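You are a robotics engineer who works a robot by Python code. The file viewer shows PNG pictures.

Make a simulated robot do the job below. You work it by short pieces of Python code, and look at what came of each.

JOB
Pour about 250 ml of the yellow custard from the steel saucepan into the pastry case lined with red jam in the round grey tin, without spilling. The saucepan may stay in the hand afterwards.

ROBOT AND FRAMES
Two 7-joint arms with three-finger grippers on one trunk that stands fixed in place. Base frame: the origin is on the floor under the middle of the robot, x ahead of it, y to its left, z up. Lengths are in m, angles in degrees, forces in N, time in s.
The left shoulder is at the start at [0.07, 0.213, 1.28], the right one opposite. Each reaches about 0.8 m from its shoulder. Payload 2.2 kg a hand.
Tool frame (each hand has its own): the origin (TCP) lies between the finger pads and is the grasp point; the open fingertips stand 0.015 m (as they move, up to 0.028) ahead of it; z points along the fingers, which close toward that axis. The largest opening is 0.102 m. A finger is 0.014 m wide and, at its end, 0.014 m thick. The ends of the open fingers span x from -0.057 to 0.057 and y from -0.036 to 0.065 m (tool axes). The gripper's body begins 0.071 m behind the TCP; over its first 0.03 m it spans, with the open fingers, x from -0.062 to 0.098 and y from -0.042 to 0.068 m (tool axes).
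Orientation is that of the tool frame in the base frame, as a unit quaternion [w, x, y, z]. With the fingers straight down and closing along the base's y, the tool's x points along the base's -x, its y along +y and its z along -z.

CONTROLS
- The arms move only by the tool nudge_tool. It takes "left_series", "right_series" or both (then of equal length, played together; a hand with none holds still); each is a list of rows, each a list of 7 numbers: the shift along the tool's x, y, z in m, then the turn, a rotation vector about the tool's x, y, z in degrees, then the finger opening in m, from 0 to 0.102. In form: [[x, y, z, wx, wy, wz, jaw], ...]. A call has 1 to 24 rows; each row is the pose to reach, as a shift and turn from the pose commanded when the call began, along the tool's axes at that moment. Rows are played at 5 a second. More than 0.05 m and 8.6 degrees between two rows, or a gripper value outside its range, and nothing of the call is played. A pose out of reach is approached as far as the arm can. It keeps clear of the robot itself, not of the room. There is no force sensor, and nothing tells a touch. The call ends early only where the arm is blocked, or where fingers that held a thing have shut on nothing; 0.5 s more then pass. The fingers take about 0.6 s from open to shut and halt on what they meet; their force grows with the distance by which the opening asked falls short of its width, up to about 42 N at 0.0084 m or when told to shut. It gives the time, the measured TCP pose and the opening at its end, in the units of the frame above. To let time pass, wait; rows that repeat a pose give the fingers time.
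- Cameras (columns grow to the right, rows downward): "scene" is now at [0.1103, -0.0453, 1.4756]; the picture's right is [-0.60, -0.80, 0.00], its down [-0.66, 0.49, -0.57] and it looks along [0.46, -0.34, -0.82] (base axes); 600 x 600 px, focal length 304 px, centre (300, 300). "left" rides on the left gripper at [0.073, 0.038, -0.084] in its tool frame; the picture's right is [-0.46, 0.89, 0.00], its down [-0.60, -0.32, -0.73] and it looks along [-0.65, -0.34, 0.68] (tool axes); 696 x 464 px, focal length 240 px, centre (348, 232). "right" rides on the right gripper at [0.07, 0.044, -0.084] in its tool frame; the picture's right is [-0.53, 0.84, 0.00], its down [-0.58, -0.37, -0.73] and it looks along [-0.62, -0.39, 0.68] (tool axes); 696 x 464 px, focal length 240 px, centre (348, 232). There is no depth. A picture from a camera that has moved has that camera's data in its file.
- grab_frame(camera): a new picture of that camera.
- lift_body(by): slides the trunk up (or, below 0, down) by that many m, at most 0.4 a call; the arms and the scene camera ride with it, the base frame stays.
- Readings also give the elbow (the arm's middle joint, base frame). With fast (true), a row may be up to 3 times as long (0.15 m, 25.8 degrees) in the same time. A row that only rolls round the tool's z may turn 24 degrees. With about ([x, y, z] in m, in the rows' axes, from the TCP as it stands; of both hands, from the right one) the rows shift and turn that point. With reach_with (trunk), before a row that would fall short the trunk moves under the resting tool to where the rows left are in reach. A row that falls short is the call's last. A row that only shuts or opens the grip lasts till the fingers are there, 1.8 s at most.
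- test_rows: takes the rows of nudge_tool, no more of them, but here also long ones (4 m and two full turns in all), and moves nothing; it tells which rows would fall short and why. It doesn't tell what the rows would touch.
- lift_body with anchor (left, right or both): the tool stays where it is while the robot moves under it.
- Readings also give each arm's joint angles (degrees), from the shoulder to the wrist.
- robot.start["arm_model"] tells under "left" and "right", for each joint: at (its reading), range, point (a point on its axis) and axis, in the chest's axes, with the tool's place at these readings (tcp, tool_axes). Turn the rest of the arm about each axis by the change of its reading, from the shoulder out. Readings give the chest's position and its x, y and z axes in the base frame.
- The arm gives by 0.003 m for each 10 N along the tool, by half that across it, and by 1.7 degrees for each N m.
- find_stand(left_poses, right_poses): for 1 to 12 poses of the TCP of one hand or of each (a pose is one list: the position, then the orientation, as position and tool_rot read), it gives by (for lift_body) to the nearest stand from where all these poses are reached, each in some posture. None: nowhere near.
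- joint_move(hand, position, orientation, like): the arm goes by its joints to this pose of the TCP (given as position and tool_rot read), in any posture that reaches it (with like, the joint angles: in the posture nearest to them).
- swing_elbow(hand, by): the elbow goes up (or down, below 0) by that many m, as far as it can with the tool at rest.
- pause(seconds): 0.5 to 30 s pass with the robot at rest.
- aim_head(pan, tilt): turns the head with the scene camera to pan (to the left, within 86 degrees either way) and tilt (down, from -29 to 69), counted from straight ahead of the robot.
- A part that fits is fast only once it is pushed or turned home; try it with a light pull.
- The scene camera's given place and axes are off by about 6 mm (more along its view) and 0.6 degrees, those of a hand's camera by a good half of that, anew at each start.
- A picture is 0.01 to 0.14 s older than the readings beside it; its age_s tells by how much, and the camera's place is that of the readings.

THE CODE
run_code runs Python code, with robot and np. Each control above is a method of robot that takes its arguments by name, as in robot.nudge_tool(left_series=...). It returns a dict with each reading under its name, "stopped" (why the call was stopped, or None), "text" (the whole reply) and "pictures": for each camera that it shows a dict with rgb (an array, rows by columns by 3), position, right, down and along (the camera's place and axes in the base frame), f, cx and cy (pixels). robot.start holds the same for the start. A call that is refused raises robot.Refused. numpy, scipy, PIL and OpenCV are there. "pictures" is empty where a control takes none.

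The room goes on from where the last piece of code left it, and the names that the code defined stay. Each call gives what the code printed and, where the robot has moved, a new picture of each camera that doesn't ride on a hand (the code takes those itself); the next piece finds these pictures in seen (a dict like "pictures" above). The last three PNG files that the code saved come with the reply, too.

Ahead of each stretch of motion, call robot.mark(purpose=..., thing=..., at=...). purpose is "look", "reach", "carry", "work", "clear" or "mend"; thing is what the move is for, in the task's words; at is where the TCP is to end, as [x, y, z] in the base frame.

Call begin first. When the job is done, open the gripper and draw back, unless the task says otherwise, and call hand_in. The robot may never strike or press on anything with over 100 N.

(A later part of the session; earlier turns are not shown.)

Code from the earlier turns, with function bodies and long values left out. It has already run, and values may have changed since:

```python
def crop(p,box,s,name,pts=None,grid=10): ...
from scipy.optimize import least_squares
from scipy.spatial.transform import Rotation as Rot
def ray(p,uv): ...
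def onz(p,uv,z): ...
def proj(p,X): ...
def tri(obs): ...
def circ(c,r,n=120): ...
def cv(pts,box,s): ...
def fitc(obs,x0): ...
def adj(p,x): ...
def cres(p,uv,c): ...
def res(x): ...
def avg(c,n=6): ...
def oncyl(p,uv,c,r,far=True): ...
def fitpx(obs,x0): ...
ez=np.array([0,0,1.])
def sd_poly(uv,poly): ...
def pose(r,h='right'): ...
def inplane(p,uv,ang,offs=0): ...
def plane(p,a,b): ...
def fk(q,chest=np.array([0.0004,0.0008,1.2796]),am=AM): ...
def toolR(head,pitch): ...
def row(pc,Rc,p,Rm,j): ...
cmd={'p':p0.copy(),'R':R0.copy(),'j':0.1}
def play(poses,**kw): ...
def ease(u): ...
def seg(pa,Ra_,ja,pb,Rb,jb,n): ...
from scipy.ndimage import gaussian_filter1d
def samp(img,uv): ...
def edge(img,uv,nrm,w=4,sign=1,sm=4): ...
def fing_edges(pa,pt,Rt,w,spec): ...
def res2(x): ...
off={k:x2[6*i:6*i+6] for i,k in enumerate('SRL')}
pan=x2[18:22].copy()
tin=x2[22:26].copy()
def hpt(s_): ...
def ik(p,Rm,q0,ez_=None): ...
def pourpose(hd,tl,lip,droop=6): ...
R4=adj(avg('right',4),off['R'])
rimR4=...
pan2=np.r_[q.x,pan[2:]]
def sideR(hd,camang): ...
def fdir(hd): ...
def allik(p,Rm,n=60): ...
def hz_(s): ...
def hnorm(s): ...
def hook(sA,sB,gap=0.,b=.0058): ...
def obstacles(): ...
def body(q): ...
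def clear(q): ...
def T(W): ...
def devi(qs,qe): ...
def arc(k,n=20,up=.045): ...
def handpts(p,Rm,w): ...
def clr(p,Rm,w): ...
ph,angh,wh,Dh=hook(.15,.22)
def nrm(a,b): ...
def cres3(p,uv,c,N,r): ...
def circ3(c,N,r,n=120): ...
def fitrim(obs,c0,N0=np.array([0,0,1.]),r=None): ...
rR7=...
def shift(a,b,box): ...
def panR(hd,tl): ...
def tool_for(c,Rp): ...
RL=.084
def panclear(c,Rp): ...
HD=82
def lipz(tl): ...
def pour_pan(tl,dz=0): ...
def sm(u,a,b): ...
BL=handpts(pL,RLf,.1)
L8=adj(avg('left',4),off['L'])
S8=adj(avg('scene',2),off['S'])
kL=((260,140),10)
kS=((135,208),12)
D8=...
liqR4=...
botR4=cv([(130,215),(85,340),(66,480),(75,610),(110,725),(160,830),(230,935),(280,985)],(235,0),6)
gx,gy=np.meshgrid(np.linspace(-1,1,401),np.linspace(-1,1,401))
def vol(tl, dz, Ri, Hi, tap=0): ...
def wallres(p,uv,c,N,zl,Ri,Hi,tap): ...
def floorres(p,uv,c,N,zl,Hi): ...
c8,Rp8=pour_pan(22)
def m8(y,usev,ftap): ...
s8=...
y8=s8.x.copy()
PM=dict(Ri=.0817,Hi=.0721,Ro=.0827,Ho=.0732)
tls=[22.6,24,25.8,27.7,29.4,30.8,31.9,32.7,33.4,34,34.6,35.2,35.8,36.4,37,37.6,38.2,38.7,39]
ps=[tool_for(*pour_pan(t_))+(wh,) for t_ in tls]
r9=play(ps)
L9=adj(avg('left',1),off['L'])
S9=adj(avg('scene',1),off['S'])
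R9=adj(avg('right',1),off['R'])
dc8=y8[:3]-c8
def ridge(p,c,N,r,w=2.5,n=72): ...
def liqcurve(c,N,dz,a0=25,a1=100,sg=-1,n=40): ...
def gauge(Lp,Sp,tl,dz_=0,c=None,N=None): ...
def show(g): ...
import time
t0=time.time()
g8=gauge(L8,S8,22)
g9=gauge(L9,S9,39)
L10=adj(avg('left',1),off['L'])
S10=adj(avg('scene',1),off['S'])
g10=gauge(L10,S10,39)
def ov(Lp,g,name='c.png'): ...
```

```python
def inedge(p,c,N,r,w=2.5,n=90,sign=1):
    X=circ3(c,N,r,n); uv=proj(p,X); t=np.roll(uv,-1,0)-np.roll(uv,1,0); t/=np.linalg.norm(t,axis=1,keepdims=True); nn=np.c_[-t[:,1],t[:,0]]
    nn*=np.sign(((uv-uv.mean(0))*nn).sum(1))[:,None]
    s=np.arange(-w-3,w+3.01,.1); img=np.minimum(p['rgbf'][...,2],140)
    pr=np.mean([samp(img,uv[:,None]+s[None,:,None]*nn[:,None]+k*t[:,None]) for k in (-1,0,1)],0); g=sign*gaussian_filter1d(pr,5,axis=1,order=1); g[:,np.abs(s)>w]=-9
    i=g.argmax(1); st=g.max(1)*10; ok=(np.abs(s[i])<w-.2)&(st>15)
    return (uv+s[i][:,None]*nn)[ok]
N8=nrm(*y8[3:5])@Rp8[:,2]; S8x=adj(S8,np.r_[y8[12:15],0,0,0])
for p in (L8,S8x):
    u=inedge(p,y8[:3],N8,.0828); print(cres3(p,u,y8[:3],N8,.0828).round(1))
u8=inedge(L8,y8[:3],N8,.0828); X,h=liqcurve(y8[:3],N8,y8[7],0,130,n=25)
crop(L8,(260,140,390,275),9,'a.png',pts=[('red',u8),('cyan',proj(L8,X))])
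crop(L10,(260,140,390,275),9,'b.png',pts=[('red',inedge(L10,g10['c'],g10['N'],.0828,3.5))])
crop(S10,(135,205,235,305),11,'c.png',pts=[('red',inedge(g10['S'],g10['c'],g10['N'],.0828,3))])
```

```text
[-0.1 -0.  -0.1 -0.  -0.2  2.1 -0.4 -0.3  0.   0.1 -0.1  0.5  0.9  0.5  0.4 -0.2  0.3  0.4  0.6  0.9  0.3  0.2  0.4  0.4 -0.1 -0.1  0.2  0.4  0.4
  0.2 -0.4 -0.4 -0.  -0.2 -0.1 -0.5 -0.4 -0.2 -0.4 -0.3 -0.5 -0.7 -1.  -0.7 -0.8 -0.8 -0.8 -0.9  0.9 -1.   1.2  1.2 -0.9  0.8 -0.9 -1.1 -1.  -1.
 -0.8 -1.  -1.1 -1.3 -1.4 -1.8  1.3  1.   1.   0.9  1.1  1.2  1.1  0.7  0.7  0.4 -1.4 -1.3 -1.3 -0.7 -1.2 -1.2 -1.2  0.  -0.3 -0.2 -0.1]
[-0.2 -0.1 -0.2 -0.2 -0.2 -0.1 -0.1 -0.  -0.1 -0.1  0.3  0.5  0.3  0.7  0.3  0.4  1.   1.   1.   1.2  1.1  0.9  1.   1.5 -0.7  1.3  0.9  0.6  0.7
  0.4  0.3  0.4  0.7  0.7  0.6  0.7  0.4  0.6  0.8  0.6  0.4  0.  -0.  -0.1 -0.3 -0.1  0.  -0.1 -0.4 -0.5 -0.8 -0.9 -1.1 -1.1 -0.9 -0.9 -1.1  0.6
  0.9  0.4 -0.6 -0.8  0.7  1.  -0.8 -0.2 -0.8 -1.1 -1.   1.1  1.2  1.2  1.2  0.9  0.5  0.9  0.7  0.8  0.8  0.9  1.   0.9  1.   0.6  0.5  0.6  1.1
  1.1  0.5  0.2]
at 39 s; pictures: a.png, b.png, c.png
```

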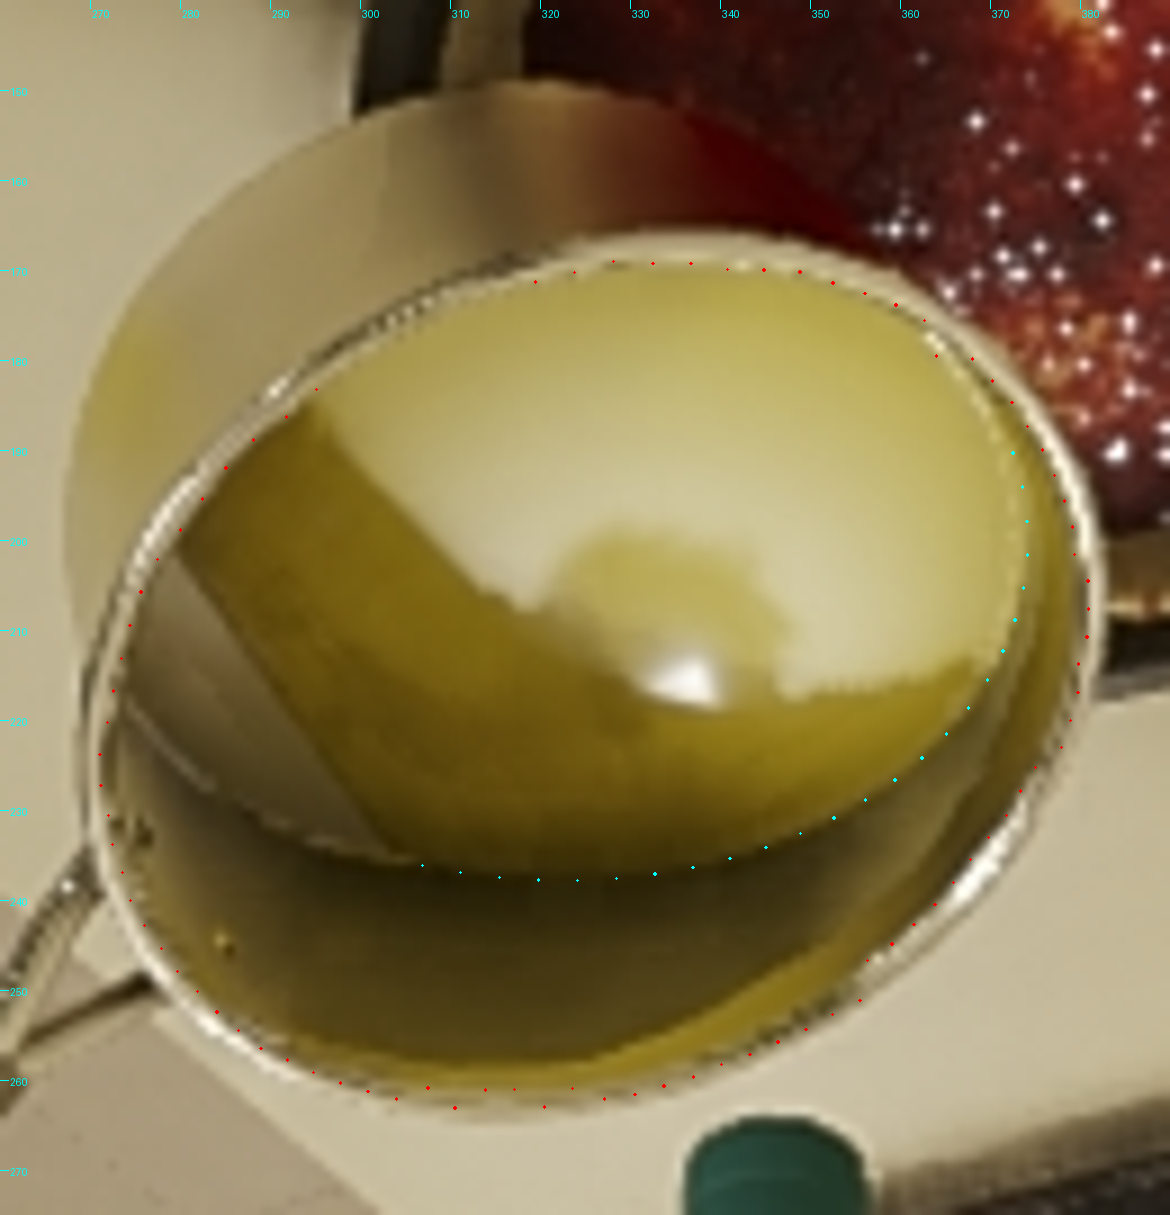

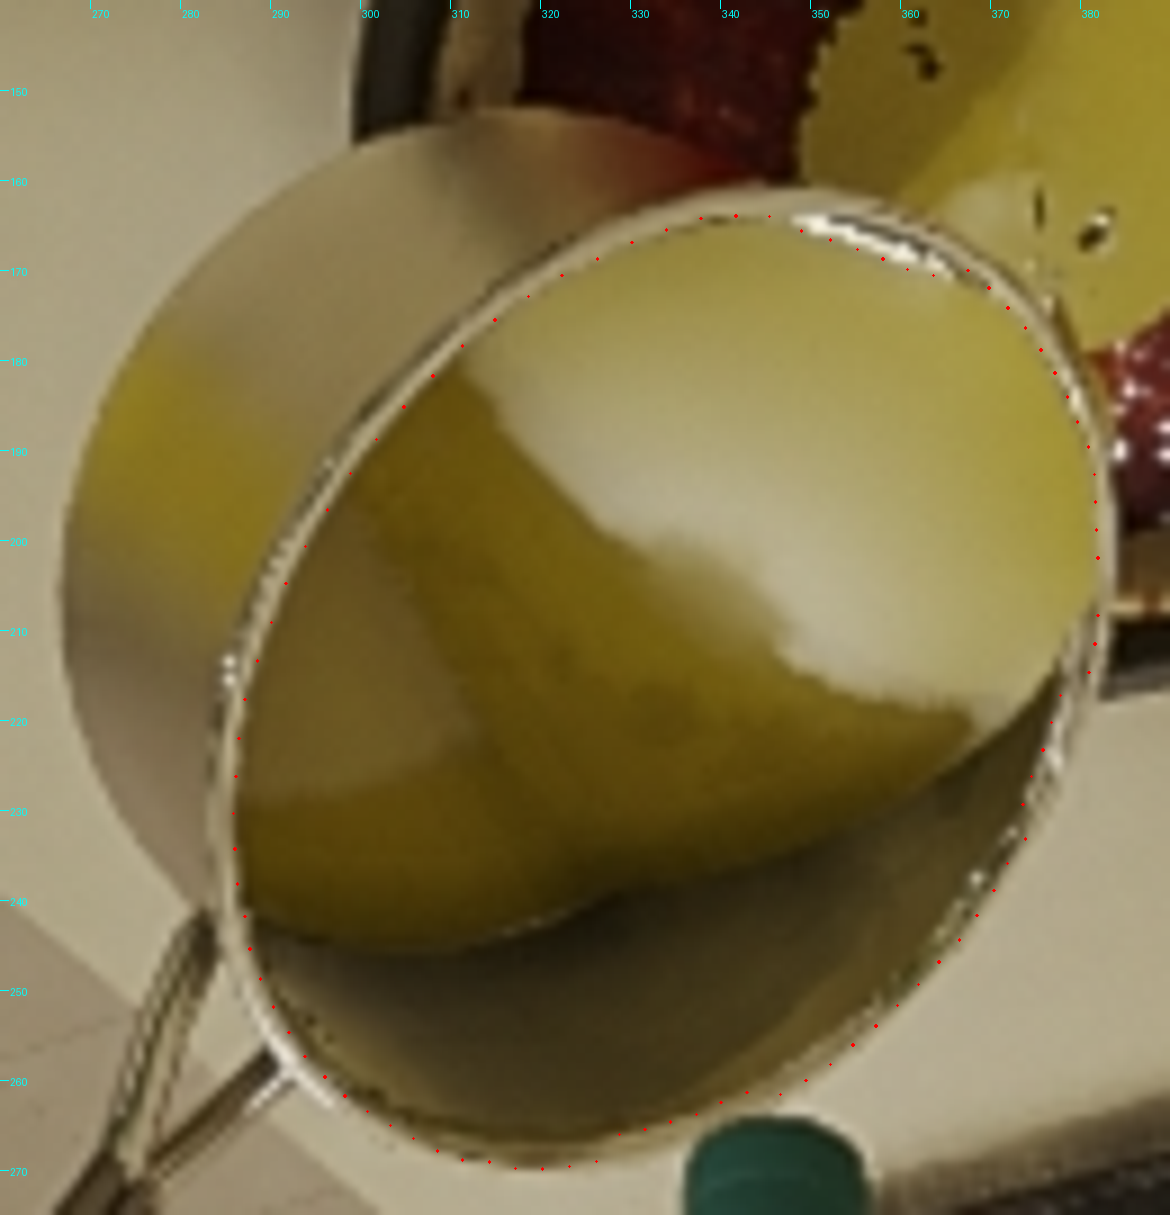

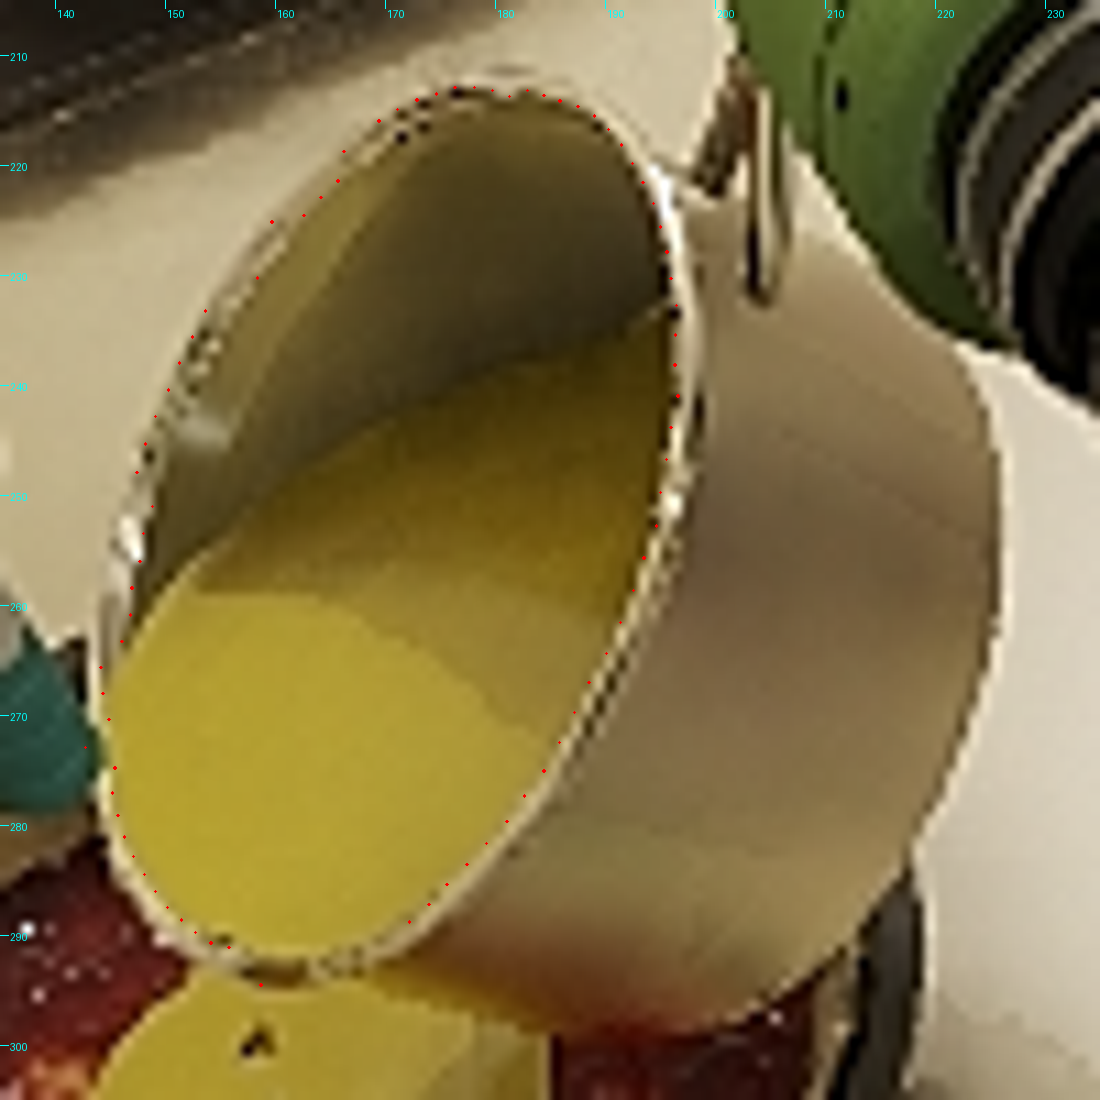

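```python
def basis(N):
    fx=np.cross(np.cross(N,-ez),N); fx/=np.linalg.norm(fx); return fx,np.cross(N,fx)
def ring(p,c,N,r,a):
    v=p['position']-c; v=v-(v@N)*N; v/=np.linalg.norm(v); u=np.cross(N,v); a=np.radians(a)
    F=lambda a:c+r*(np.outer(np.cos(a),v)+np.outer(np.sin(a),u))
    uv=proj(p,F(a)); t=proj(p,F(a+1e-3))-uv; t/=np.linalg.norm(t,axis=1,keepdims=True); nn=np.c_[-t[:,1],t[:,0]]
    nn*=np.sign(((uv-proj(p,c))*nn).sum(1))[:,None]; return uv,t,nn
def prof(img,uv,t,nn,s): return np.mean([samp(img,uv[:,None]+s[None,:,None]*nn[:,None]+k*t[:,None]) for k in (-1.5,-.5,.5,1.5)],0)
def rimedge(p,c,N,w):
    uv,t,nn=ring(p,c,N,.0828,np.arange(0,360,4.)); s=np.arange(-w-3,w+3.01,.1)
    g=gaussian_filter1d(prof(np.minimum(p['rgbf'][...,2],140),uv,t,nn,s),5,axis=1,order=1)*10; out=[]
    for j in range(len(uv)):
        m=np.abs(s)<w; gg=g[j]; pk=np.where(m&(gg>=np.roll(gg,1))&(gg>np.roll(gg,-1))&(gg>max(12,.4*gg[m].max())))[0]
        if len(pk): out.append(uv[j]+s[pk[0]]*nn[j])
    return np.array(out)
def botedge(p,c,N,w):
    uv,t,nn=ring(p,c-PM['Ho']*N,N,PM['Ro'],np.arange(-64,65,4.)); s=np.arange(-w-3,w+3.01,.1)
    g=np.sqrt(sum(gaussian_filter1d(prof(p['rgbf'][...,k],uv,t,nn,s),5,axis=1,order=1)**2 for k in range(3)))*10; g[:,np.abs(s)>w]=0
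    i=g.argmax(1); ok=(g.max(1)>20)&(np.abs(s[i])<w-.2); return (uv+s[i][:,None]*nn)[ok]
def gauge(Lp,Sp,tl,dz_=0,c=None,N=None):
    if c is None:
        c,Rp=pour_pan(tl,dz_); c=c+dc8; N=panR(HD,tl-.45-.02*(tl-22))[:,2]
    c0,N0=c.copy(),N.copy(); Sx=adj(Sp,np.r_[y8[12:15],0,0,0]); Sy=Sx; y=np.zeros(8)
    for w in (3.5,2.):
        uL,uS,bL_,bS_=rimedge(Lp,c,N,w),rimedge(Sy,c,N,w),botedge(Lp,c,N,w),botedge(Sy,c,N,w)
        def f(y):
            cc=c0+y[:3];NN=nrm(*y[3:5])@N0; Sz=dict(Sx,position=Sx['position']+y[5:]); cb=cc-PM['Ho']*NN
            return np.r_[cres3(Lp,uL,cc,NN,.0828)/.5,cres3(Sz,uS,cc,NN,.0828)/.5,cres3(Lp,bL_,cb,NN,PM['Ro'])/.5,cres3(Sz,bS_,cb,NN,PM['Ro'])/.5,y[:3]/.003,y[3:5]/np.radians(.3),y[5:]/.0012]
        y=least_squares(lambda v:f((v-10)*1e-3),y*1e3+10,loss='soft_l1',max_nfev=25).x; y=(y-10)*1e-3
        c=c0+y[:3];N=nrm(*y[3:5])@N0; Sy=dict(Sx,position=Sx['position']+y[5:])
    t_=np.degrees(np.arccos(N[2])); out={'c':c,'N':N,'tilt':t_,'S':Sy}; fx,fy=basis(N); DZ=np.arange(.04,.072,.0002)
    for k,p in (('L',Lp),('S',Sy),('C',Lp)):
        im=p['rgbf']; img=im[...,0]-.7*im[...,2] if k!='C' else .3*im[...,0]-im[...,2]; sc=[]
        for dz in DZ:
            if k=='C':
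                cb=c-PM['Hi']*N; u=(c[2]-dz-cb[2])/fx[2]; X=cb+u*fx+np.outer(np.linspace(-.045,-.005,20),fy); ok=np.full(20,abs(dz-out['dzL'])<.006); inn=X+.002*fx
            else:
                X,h=liqcurve(c,N,dz); ok=(h<-.014)&(h>-.064); inn=X-.002*N
            uv=proj(p,X); t=np.gradient(uv,axis=0); t/=np.linalg.norm(t,axis=1,keepdims=True); nn=np.c_[-t[:,1],t[:,0]]
            nn*=np.sign(((proj(p,inn)-uv)*nn).sum(1))[:,None]
            sc.append(np.mean([np.tanh((samp(img,uv+d*nn)-samp(img,uv-d*nn))[ok]/30).mean() for d in (.4,.8)]) if ok.sum()>5 else 0)
        sc=np.array(sc); i=sc.argmax(); m=(np.abs(DZ-DZ[i])<.002)*np.clip(sc-.8*sc[i],0,None); dz=(m@DZ)/m.sum()
        out['dz'+k]=dz; out['V'+k]=vol(t_,dz,PM['Ri'],PM['Hi'])
    out['V']=(out['VL']+out['VS']+out['VC'])/3; out['head']=.083*np.sin(np.radians(t_))-out['dzL']
    return out
def show(g): print(g['c'].round(4),'tilt %.2f dir %.1f'%(g['tilt'],np.degrees(np.arctan2(g['N'][1],g['N'][0]))),'V L/S/C %.0f %.0f %.0f -> %.0f head %.4f'%(g['VL'],g['VS'],g['VC'],g['V'],g['head']))
t0=time.time(); g8=gauge(L8,S8,22); g9=gauge(L9,S9,39); g10=gauge(L10,S10,39); print(time.time()-t0); show(g8);show(g9);show(g10)
```

```text
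0.5820343494415283
[ 0.6017 -0.1063  1.0278] tilt 21.78 dir 79.9 V L/S/C 485 479 483 -> 483 head -0.0150
[ 0.6039 -0.0916  1.0297] tilt 37.79 dir 80.1 V L/S/C 479 460 478 -> 472 head 0.0068
[ 0.6046 -0.0915  1.0296] tilt 37.91 dir 80.1 V L/S/C 468 446 459 -> 458 head 0.0062
at 39 s; pictures: none, as the robot has not moved
```

```python
from scipy.optimize import brentq, minimize_scalar
def pegs(sA,D,b=.0055):
    A=np.array([-sA,hz_(sA)])-hnorm(sA)*(b+.007)
    Bf=lambda s:np.array([-s,hzz(s)])+hn2(s)*(b+.007)
    sB=brentq(lambda s:np.linalg.norm(Bf(s)-A)-D,sA+.005,.33); B=Bf(sB); u=(A-B)/D
    return sB,np.degrees(np.arctan2(u[1],u[0])),A,B
def hzz(s): return hz_(s) if s<.24 else hz_(.24)+.115*(s-.24)
def hn2(s): return hnorm(min(s,.24))
def mureq(sA,D,tl,V,mp=.65,cp=(-.04,.917),b=.0055):
    sB,ang,A,B=pegs(sA,D); nA,nB=hnorm(sA),-hn2(sB); pA=A+.007*nA;pB=B+.007*nB; t=np.radians(tl); gv=np.array([np.sin(t),-np.cos(t)])*9.81
    cr=lambda a,b:a[0]*b[1]-a[1]*b[0]; ml=V*1.05e-3; cl=np.array([min(.052,.0013*tl),.888+.0003*tl])
    Wn=np.r_[(mp+ml)*gv,cr(np.array(cp)-pA,mp*gv)+cr(cl-pA,ml*gv)]; tA=np.array([nA[1],-nA[0]]);tB=np.array([nB[1],-nB[0]])
    best=(9,)
    for fB in np.linspace(-10,10,401):
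        s=np.linalg.solve(np.c_[np.r_[nA,0],np.r_[tA,0],np.r_[nB,cr(pB-pA,nB)]],-Wn-fB*np.r_[tB,cr(pB-pA,tB)])
        if s[0]>0 and s[2]>0: best=min(best,(max(abs(s[1])/s[0],abs(fB)/s[2]),s[0],s[2]))
    return np.round(best,2)
a0=pegs(.15,.074)[1]
for tl,V in [(0,480),(38,470),(46,380),(50,240),(53,235),(56,235)]:
    print(tl,[(round(d,3),round(tl+pegs(.15+d,.074)[1]-a0,1),mureq(.15+d,.074,tl+pegs(.15+d,.074)[1]-a0,V)[0]) for d in (0,.01,.02,.04)],'| closed',mureq(.173,.053,tl,V),round(pegs(.173,.053)[1]-a0,1))
def lipz(tl): return float(np.interp(tl,[0,15,25,31,45,60],[1.02,1.005,.988,.980,.968,.960]))
ext=[tool_for(*pour_pan(t_))+(wh,) for t_ in (44,48,52,56,60,64)]
print(robot.test_rows(right_series=[row(cmd['p'],cmd['R'],*a) for a in ext])['text'])
print([round(min(np.linalg.norm(a-b)-ra-rb for a,ra in handpts(*w) for b,rb in BL),3) for w in ext])
L11=adj(avg('left',1),off['L']);S11=adj(avg('scene',1),off['S']); g11=gauge(L11,S11,39); show(g11); ov(L11,g11)
```

```text
0 [(0, np.float64(0.0), np.float64(0.15)), (0.01, np.float64(1.5), np.float64(0.12)), (0.02, np.float64(2.5), np.float64(0.1)), (0.04, np.float64(3.8), np.float64(0.06))] | closed [ 0.07 47.35 36.22] -6.3
38 [(0, np.float64(38.0), np.float64(0.38)), (0.01, np.float64(39.5), np.float64(0.34)), (0.02, np.float64(40.5), np.float64(0.3)), (0.04, np.float64(41.8), np.float64(0.25))] | closed [ 0.2  30.37 22.92] -6.3
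46 [(0, np.float64(46.0), np.float64(0.5)), (0.01, np.float64(47.5), np.float64(0.46)), (0.02, np.float64(48.5), np.float64(0.42)), (0.04, np.float64(49.8), np.float64(0.36))] | closed [ 0.27 21.54 15.84] -6.3
50 [(0, np.float64(50.0), np.float64(0.63)), (0.01, np.float64(51.5), np.float64(0.59)), (0.02, np.float64(52.5), np.float64(0.54)), (0.04, np.float64(53.8), np.float64(0.47))] | closed [ 0.34 14.97 10.6 ] -6.3
53 [(0, np.float64(53.0), np.float64(0.73)), (0.01, np.float64(54.5), np.float64(0.69)), (0.02, np.float64(55.5), np.float64(0.65)), (0.04, np.float64(56.8), np.float64(0.56))] | closed [ 0.4  12.91  8.97] -6.3
56 [(0, np.float64(56.0), np.float64(0.88)), (0.01, np.float64(57.5), np.float64(0.84)), (0.02, np.float64(58.5), np.float64(0.8)), (0.04, np.float64(59.8), np.float64(0.7))] | closed [ 0.48 10.94  7.43] -6.3
every row is in reach
[np.float64(0.08), np.float64(0.065), np.float64(0.046), np.float64(0.025), np.float64(0.006), np.float64(-0.01)]
[ 0.6047 -0.0916  1.0295] tilt 37.99 dir 80.0 V L/S/C 464 440 445 -> 450 head 0.0061
at 41 s; pictures: scene, c.png
```

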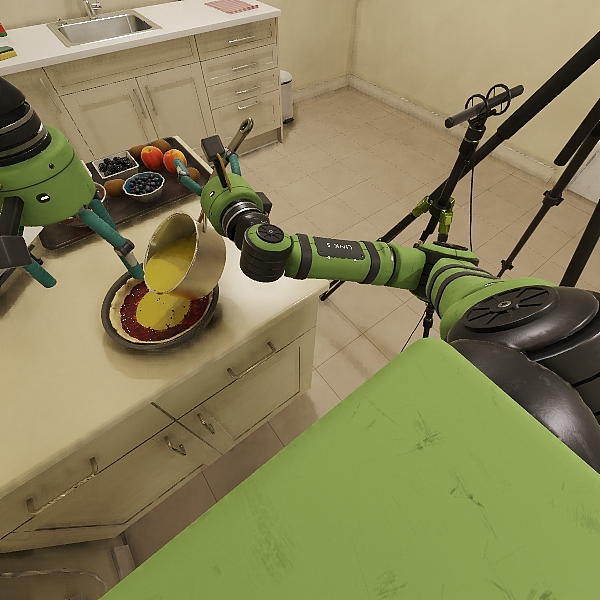

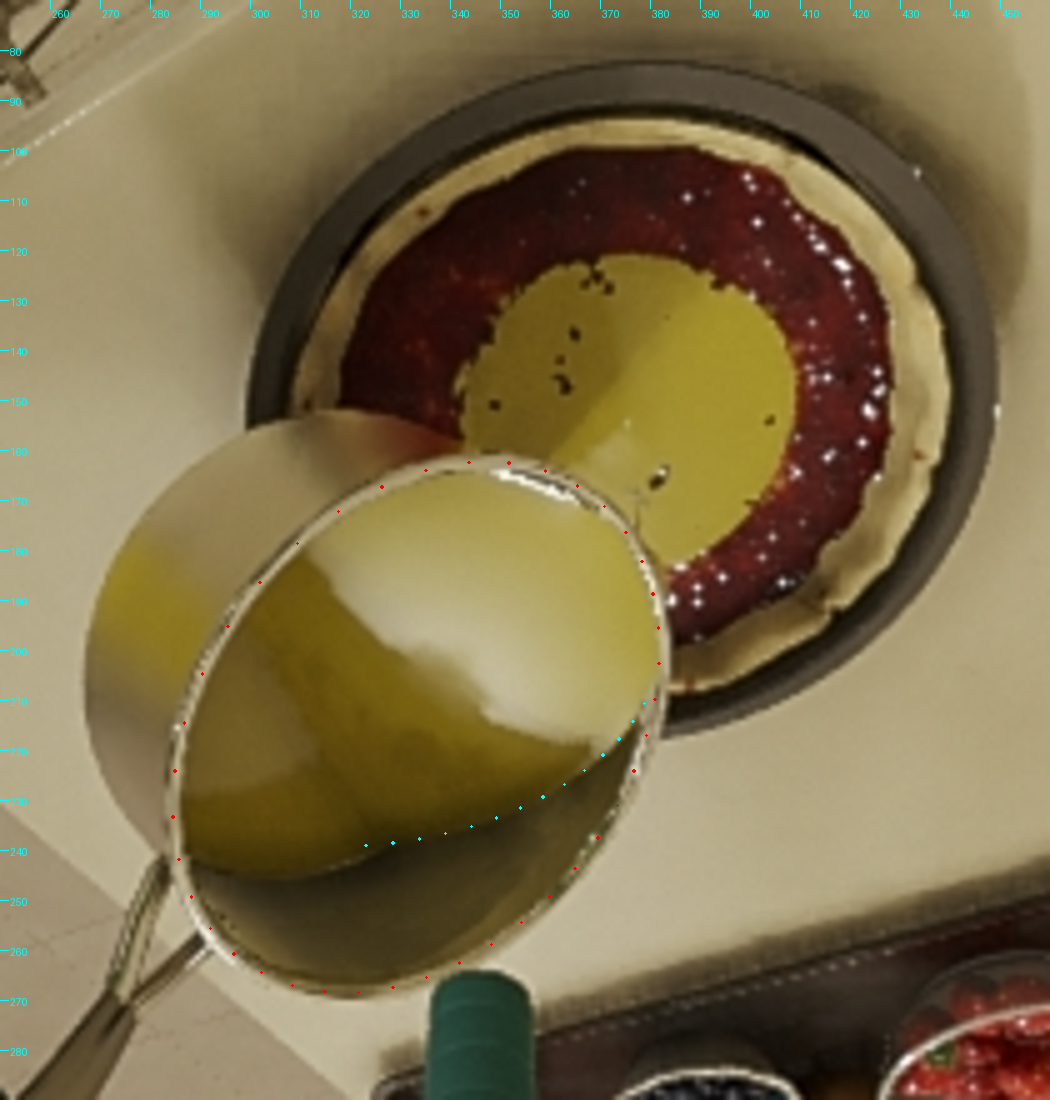

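```python
Rn=panR(82,38); cn=g11['c'].copy()
Tp0=Rn.T@(cmd['p']-cn); TR0=Rn.T@cmd['R']           # commanded tool in the pan's frame
sB0=pegs(.15,.074)[0]
def cen(sA,D):
    sB,ang,A,B=pegs(sA,D); u=(A-B)/D; m=(A+B)/2+np.array([-u[1],u[0]])*D/(2*np.sqrt(3)); return np.array([m[0],0,m[1]]),ang
def inhand(w):
    D=.074+.866*(w-wh); sA=brentq(lambda s:pegs(s,D)[0]-sB0,.14,.2); (m,a),(m0,a_0)=cen(sA,D),cen(.15,.074)
    return Tp0+m-m0,Rot.from_euler('y',-(a-a_0),degrees=True).as_matrix()@TR0
def toolpose(lip,hd,tl,IH):
    Rp=panR(hd,tl); c=lip-Rp[:,0]*RL; return c+Rp@IH[0],Rp@IH[1]
lipn=cn+Rn[:,0]*RL; print('lip now',lipn,lipn[:2]-tin[:2])
w2=.046; HD2=94; lip2=np.r_[tin[:2]+[.005,-.012],.982]
ps=[]
for i in range(1,18):
    u=ease(i/17); wc=wh+(w2-wh)*min(1,i/16); wq=wh+(w2-wh)*(i//2)/8
    ps.append(toolpose(lipn+(lip2-lipn)*u,82+(HD2-82)*u,38+3.5*i/17,inhand(wc))+(float(wq),))
ext=[toolpose(lip2-[0,0,.0008*(t_-41.5)],HD2,t_,inhand(w2))+(w2,) for t_ in (46,50,54,57)]
for a in ps[::4]+ext: print(a[0].round(3),round(a[2],3),round(min(np.linalg.norm(p-b)-ra-rb for p,ra in handpts(*a) for b,rb in BL),3))
HP=.0735
print([round(panclear(lip2-[0,0,.0008*(t_-41.5)]-panR(HD2,t_)[:,0]*RL,panR(HD2,t_)),3) for t_ in (41.5,46,50,54,57)])
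print(robot.test_rows(right_series=[row(cmd['p'],cmd['R'],*a) for a in ps+ext])['text'])
q=np.array(r9['right_joint angles'])
for a in ps[::4]+ext: q,el=ik(a[0],a[1],q); print(q.round(0))
```

```text
lip now [ 0.6139 -0.0261  0.9777] [0.0007 0.0053]
[ 0.583 -0.204  1.175] 0.07 0.099
[ 0.591 -0.208  1.18 ] 0.064 0.109
[ 0.605 -0.216  1.185] 0.058 0.128
[ 0.619 -0.221  1.19 ] 0.052 0.14
[ 0.624 -0.223  1.195] 0.046 0.143
[ 0.623 -0.206  1.204] 0.046 0.12
[ 0.622 -0.189  1.212] 0.046 0.099
[ 0.621 -0.173  1.218] 0.046 0.077
[ 0.62  -0.16   1.222] 0.046 0.061
[np.float64(0.026), np.float64(0.027), np.float64(0.025), np.float64(0.027), np.float64(0.028)]
every row is in reach
[  35.   45.  -49.  124.  -28.  -67. -144.]
[  37.   47.  -49.  123.  -25.  -63. -145.]
[  39.   50.  -49.  121.  -21.  -55. -146.]
[  41.   53.  -49.  118.  -17.  -48. -147.]
[  43.   54.  -50.  116.  -16.  -45. -149.]
[  47.   52.  -53.  117.  -14.  -48. -155.]
[  49.   51.  -55.  118.  -13.  -51. -160.]
[  52.   49.  -57.  119.  -12.  -55. -165.]
[  54.   47.  -58.  119.  -12.  -57. -168.]
at 44 s; pictures: scene
```

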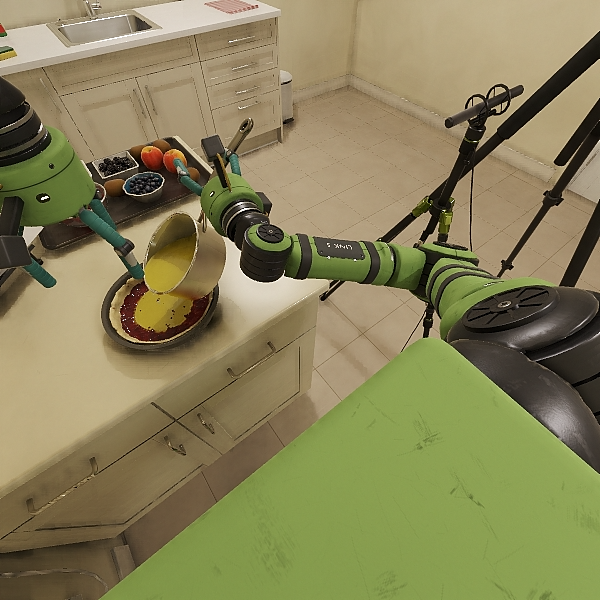

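```python
ps=[]
for i in range(1,16):
    u=ease(i/15); wc=wh+(w2-wh)*min(1,i/14); wq=wh+(w2-wh)*(i//2)/7
    ps.append(toolpose(lipn+(lip2-lipn)*u,82+(HD2-82)*u,38+3.5*i/15,inhand(wc))+(float(wq),))
robot.mark(purpose='work',thing='pour the yellow custard into the pastry case',at=[float(v) for v in ext[2][0]])
r12=play(ps)
L12=adj(avg('left',1),off['L']);S12=adj(avg('scene',1),off['S']);R12=adj(avg('right',1),off['R'])
Rp=panR(HD2,41.5); cp_=lip2-Rp[:,0]*RL; print(cp_)
crop(R12,(0,0,696,464),2,'a.png',grid=50,pts=[('red',rR7)])
crop(S12,(90,190,290,360),6,'b.png',pts=[('red',proj(S12,circ3(cp_,Rp[:,2],pan[3],40)))])
crop(L12,(230,70,460,300),5,'c.png',pts=[('red',proj(L12,circ3(cp_,Rp[:,2],pan[3],40)))])
try:
    g12=gauge(L12,S12,0,c=cp_,N=Rp[:,2]); show(g12)
except Exception as e: print(e)
```

```text
t 47.2 stopped None pos [ 0.6235 -0.2238  1.1944] err [-0.0008 -0.001  -0.0002] rot err [ 0.07 -0.12 -0.06] w 0.0456 [43.1, 54.1, -50.3, 116.7, -15.8, -45.3, -149.1] [0.2169, -0.4454, 1.1489] [0.0018, -0.0001, 1.2803]
[ 0.6226 -0.1062  1.0377]
[ 0.617  -0.1071  1.0356] tilt 41.30 dir 95.3 V L/S/C 341 409 427 -> 392 head 0.0022
at 47 s; pictures: scene, a.png, b.png, c.png
```

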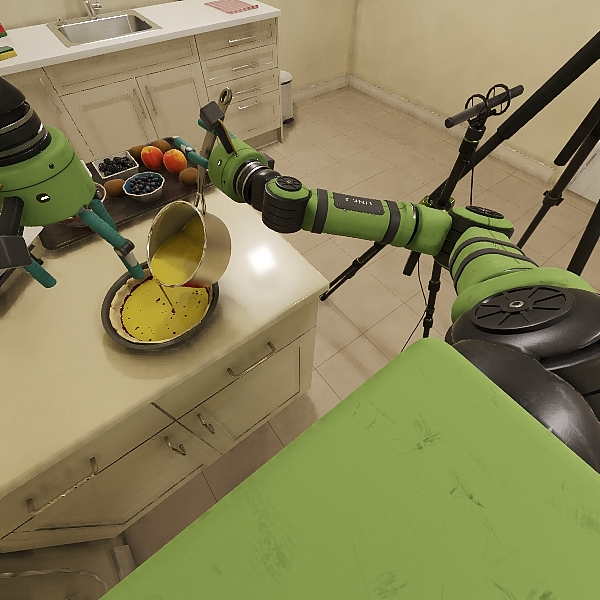

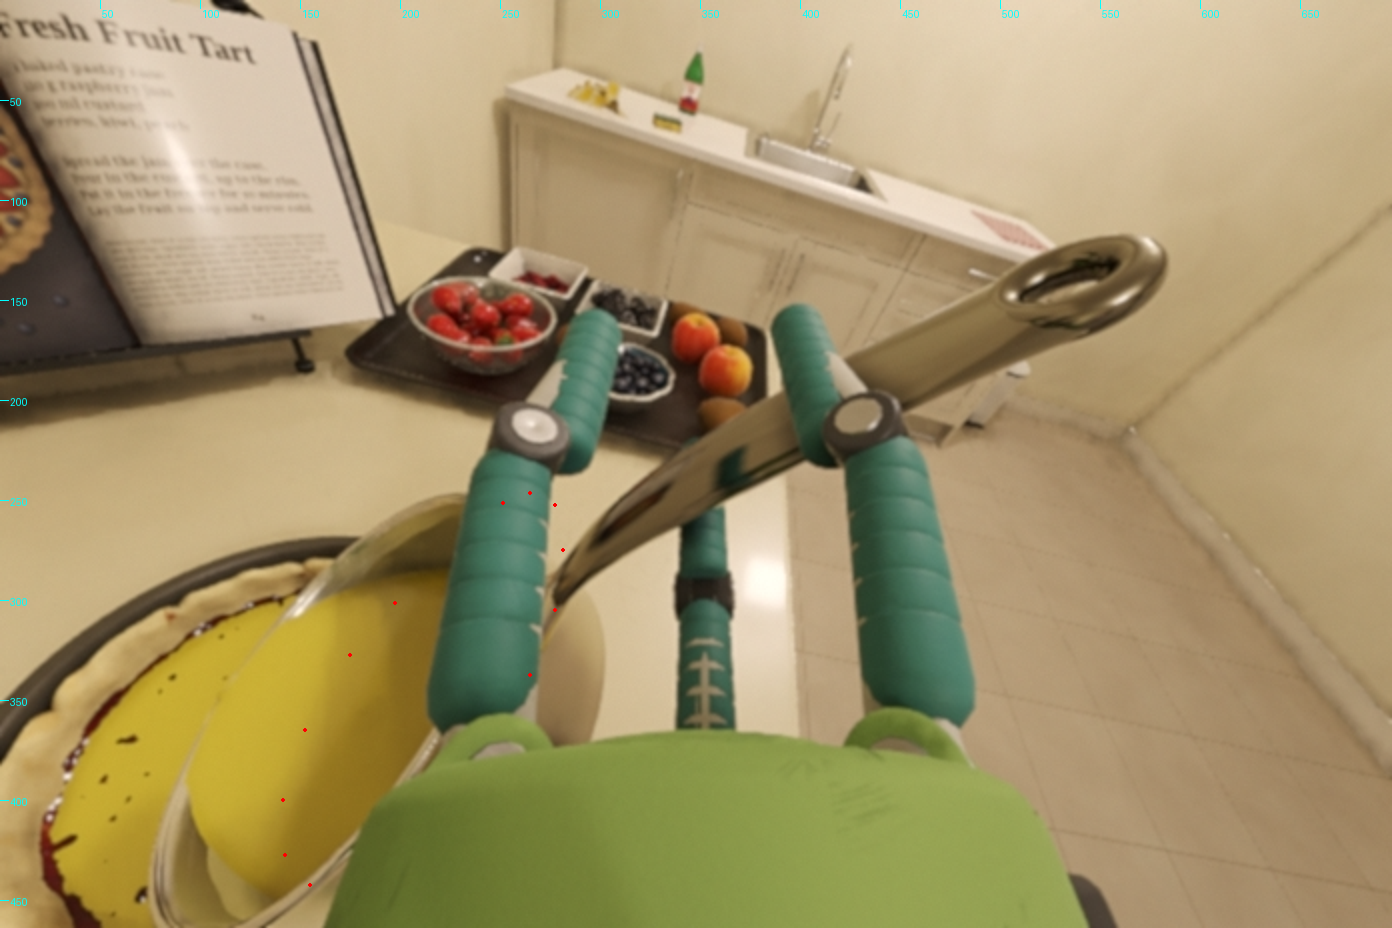

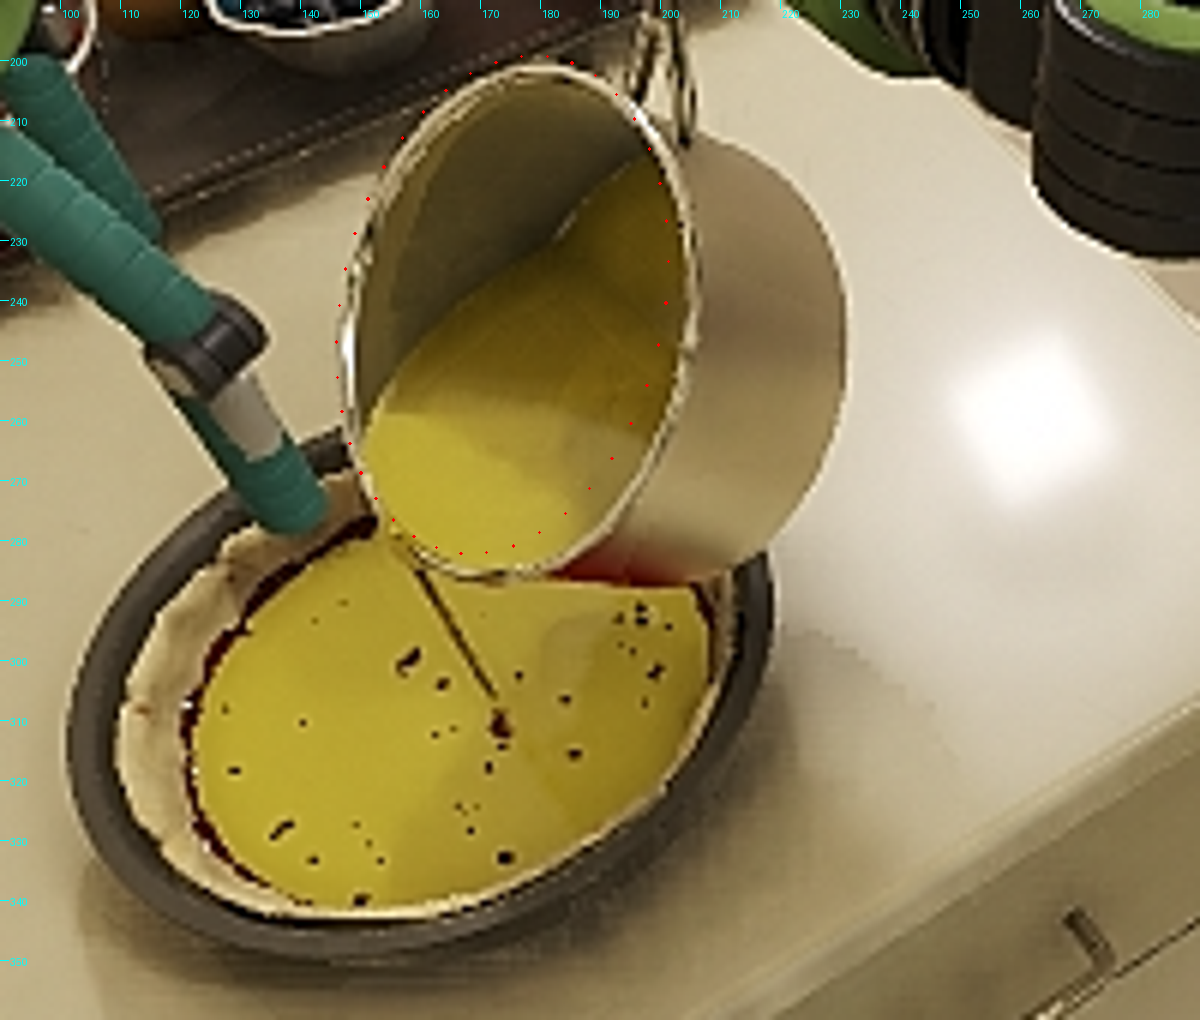

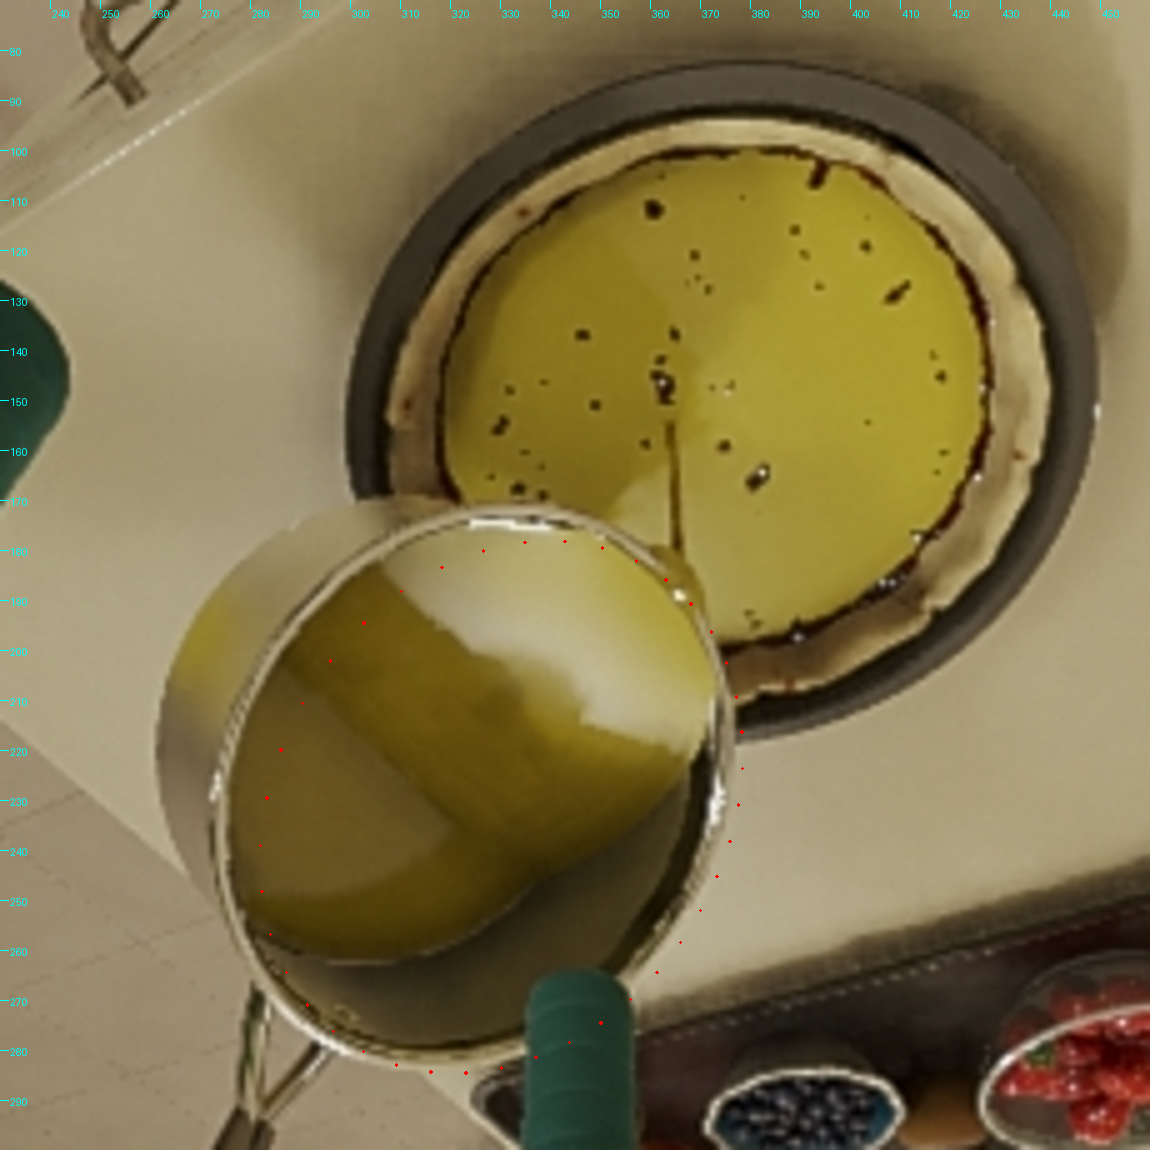

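```python
rL=cv([(520,511),(420,537),(330,600),(262,690),(225,800),(230,910),(275,1000),(340,1047),(430,1058),(510,1042),(640,960),(700,870),(726,760),(718,660),(600,528)],(230,70),5)
rS=cv([(545,70),(470,92),(405,150),(365,240),(347,350),(358,460),(435,568),(495,578),(560,562),(625,498),(675,400),(694,290),(684,200),(650,125),(600,82)],(90,190),6)
c12,N12,e_=fitrim([(L12,rL,1),(adj(S12,np.r_[y8[12:15],0,0,0]),rS,1)],cp_,Rp[:,2]); print(c12,np.degrees(np.arccos(N12[2])),np.degrees(np.arctan2(N12[1],N12[0])),e_)
g12=gauge(L12,S12,0,c=c12,N=N12); show(g12)
g12=gauge(L12,S12,0,c=g12['c'],N=g12['N']); show(g12)
print('lip',g12['c']+basis(g12['N'])[0]*RL-np.r_[tin[:2],0])
ov(L12,g12)
```

```text
[ 0.6103 -0.1078  1.0401] 40.659284826911616 95.6382559815175 0.6493280735442231
[ 0.61   -0.1089  1.0382] tilt 41.14 dir 95.9 V L/S/C 412 406 410 -> 409 head 0.0067
[ 0.6099 -0.1088  1.0381] tilt 41.25 dir 96.1 V L/S/C 413 405 412 -> 410 head 0.0069
lip [-0.01   -0.0146  0.9827]
at 47 s; pictures: c.png
```

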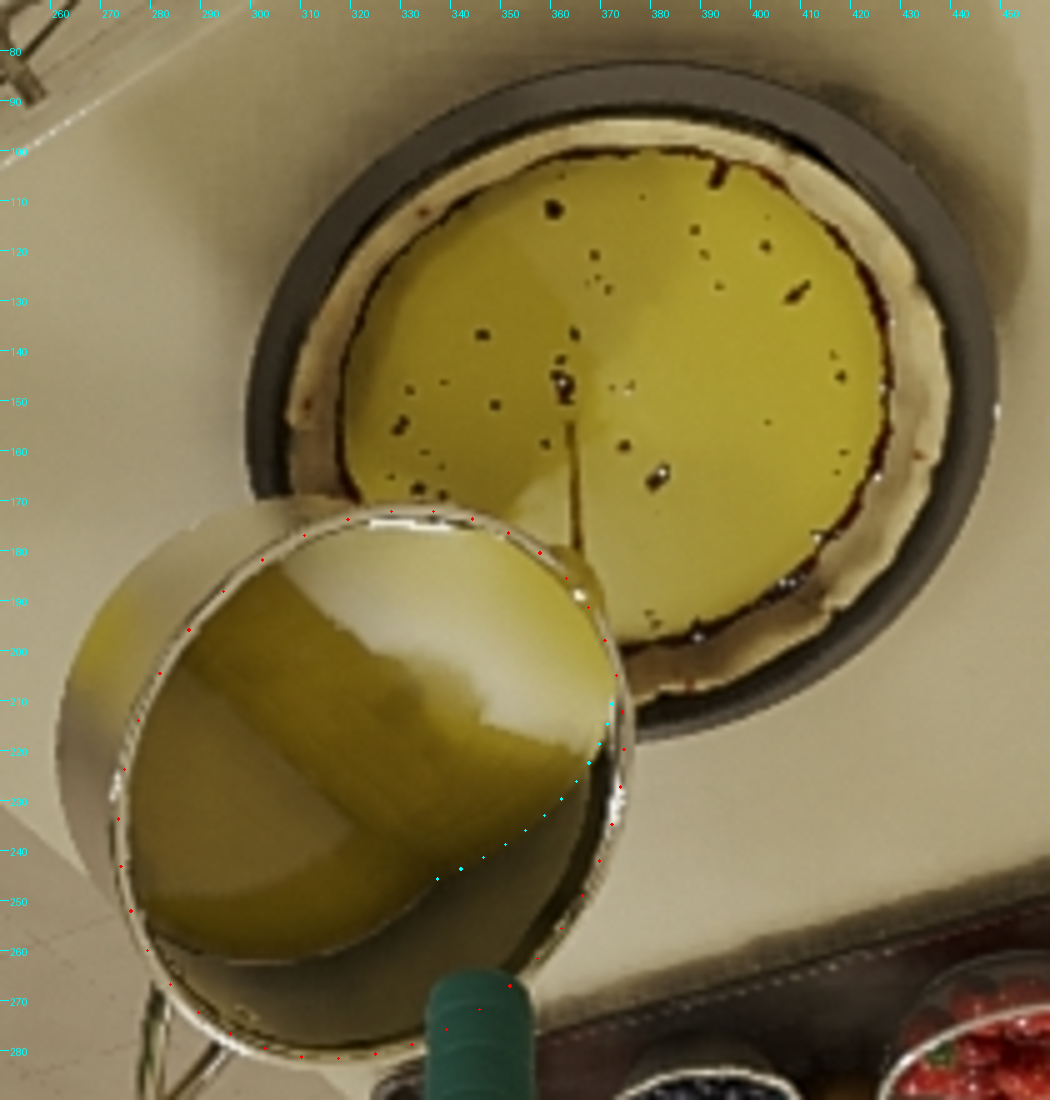

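```python
IH=inhand(w2)
def tp(t_): return toolpose(lip2-[0,0,.0012*(t_-41.5)],HD2,t_,IH)+(w2,)
ref={'c':cmd['R'].T@(g12['c']-cmd['p']),'N':cmd['R'].T@g12['N']}
def measure():
    Lp=adj(avg('left',1),off['L']);Sp=adj(avg('scene',1),off['S'])
    g=gauge(Lp,Sp,0,c=cmd['p']+cmd['R']@ref['c'],N=cmd['R']@ref['N']); show(g); return g,Lp,Sp
r13=play([tp(41.5+8.5*i/24) for i in range(1,25)])
g13,L13,S13=measure(); R13=adj(avg('right',1),off['R'])
crop(R13,(0,0,696,464),2,'a.png',grid=50); crop(S13,(90,180,290,360),6,'b.png'); ov(L13,g13)
```

```text
t 52.4 stopped None pos [ 0.6215 -0.1882  1.2082] err [-0.0005  0.0013 -0.0004] rot err [-0.13 -0.21  0.02] w 0.0449 [50.9, 51.2, -58.0, 118.5, -14.6, -52.5, -157.2] [0.2419, -0.4345, 1.1611] [0.0012, 0.0, 1.2811]
[ 0.609  -0.0962  1.0384] tilt 49.60 dir 94.7 V L/S/C 290 284 289 -> 288 head 0.0072
at 53 s; pictures: scene, a.png, b.png, c.png
```

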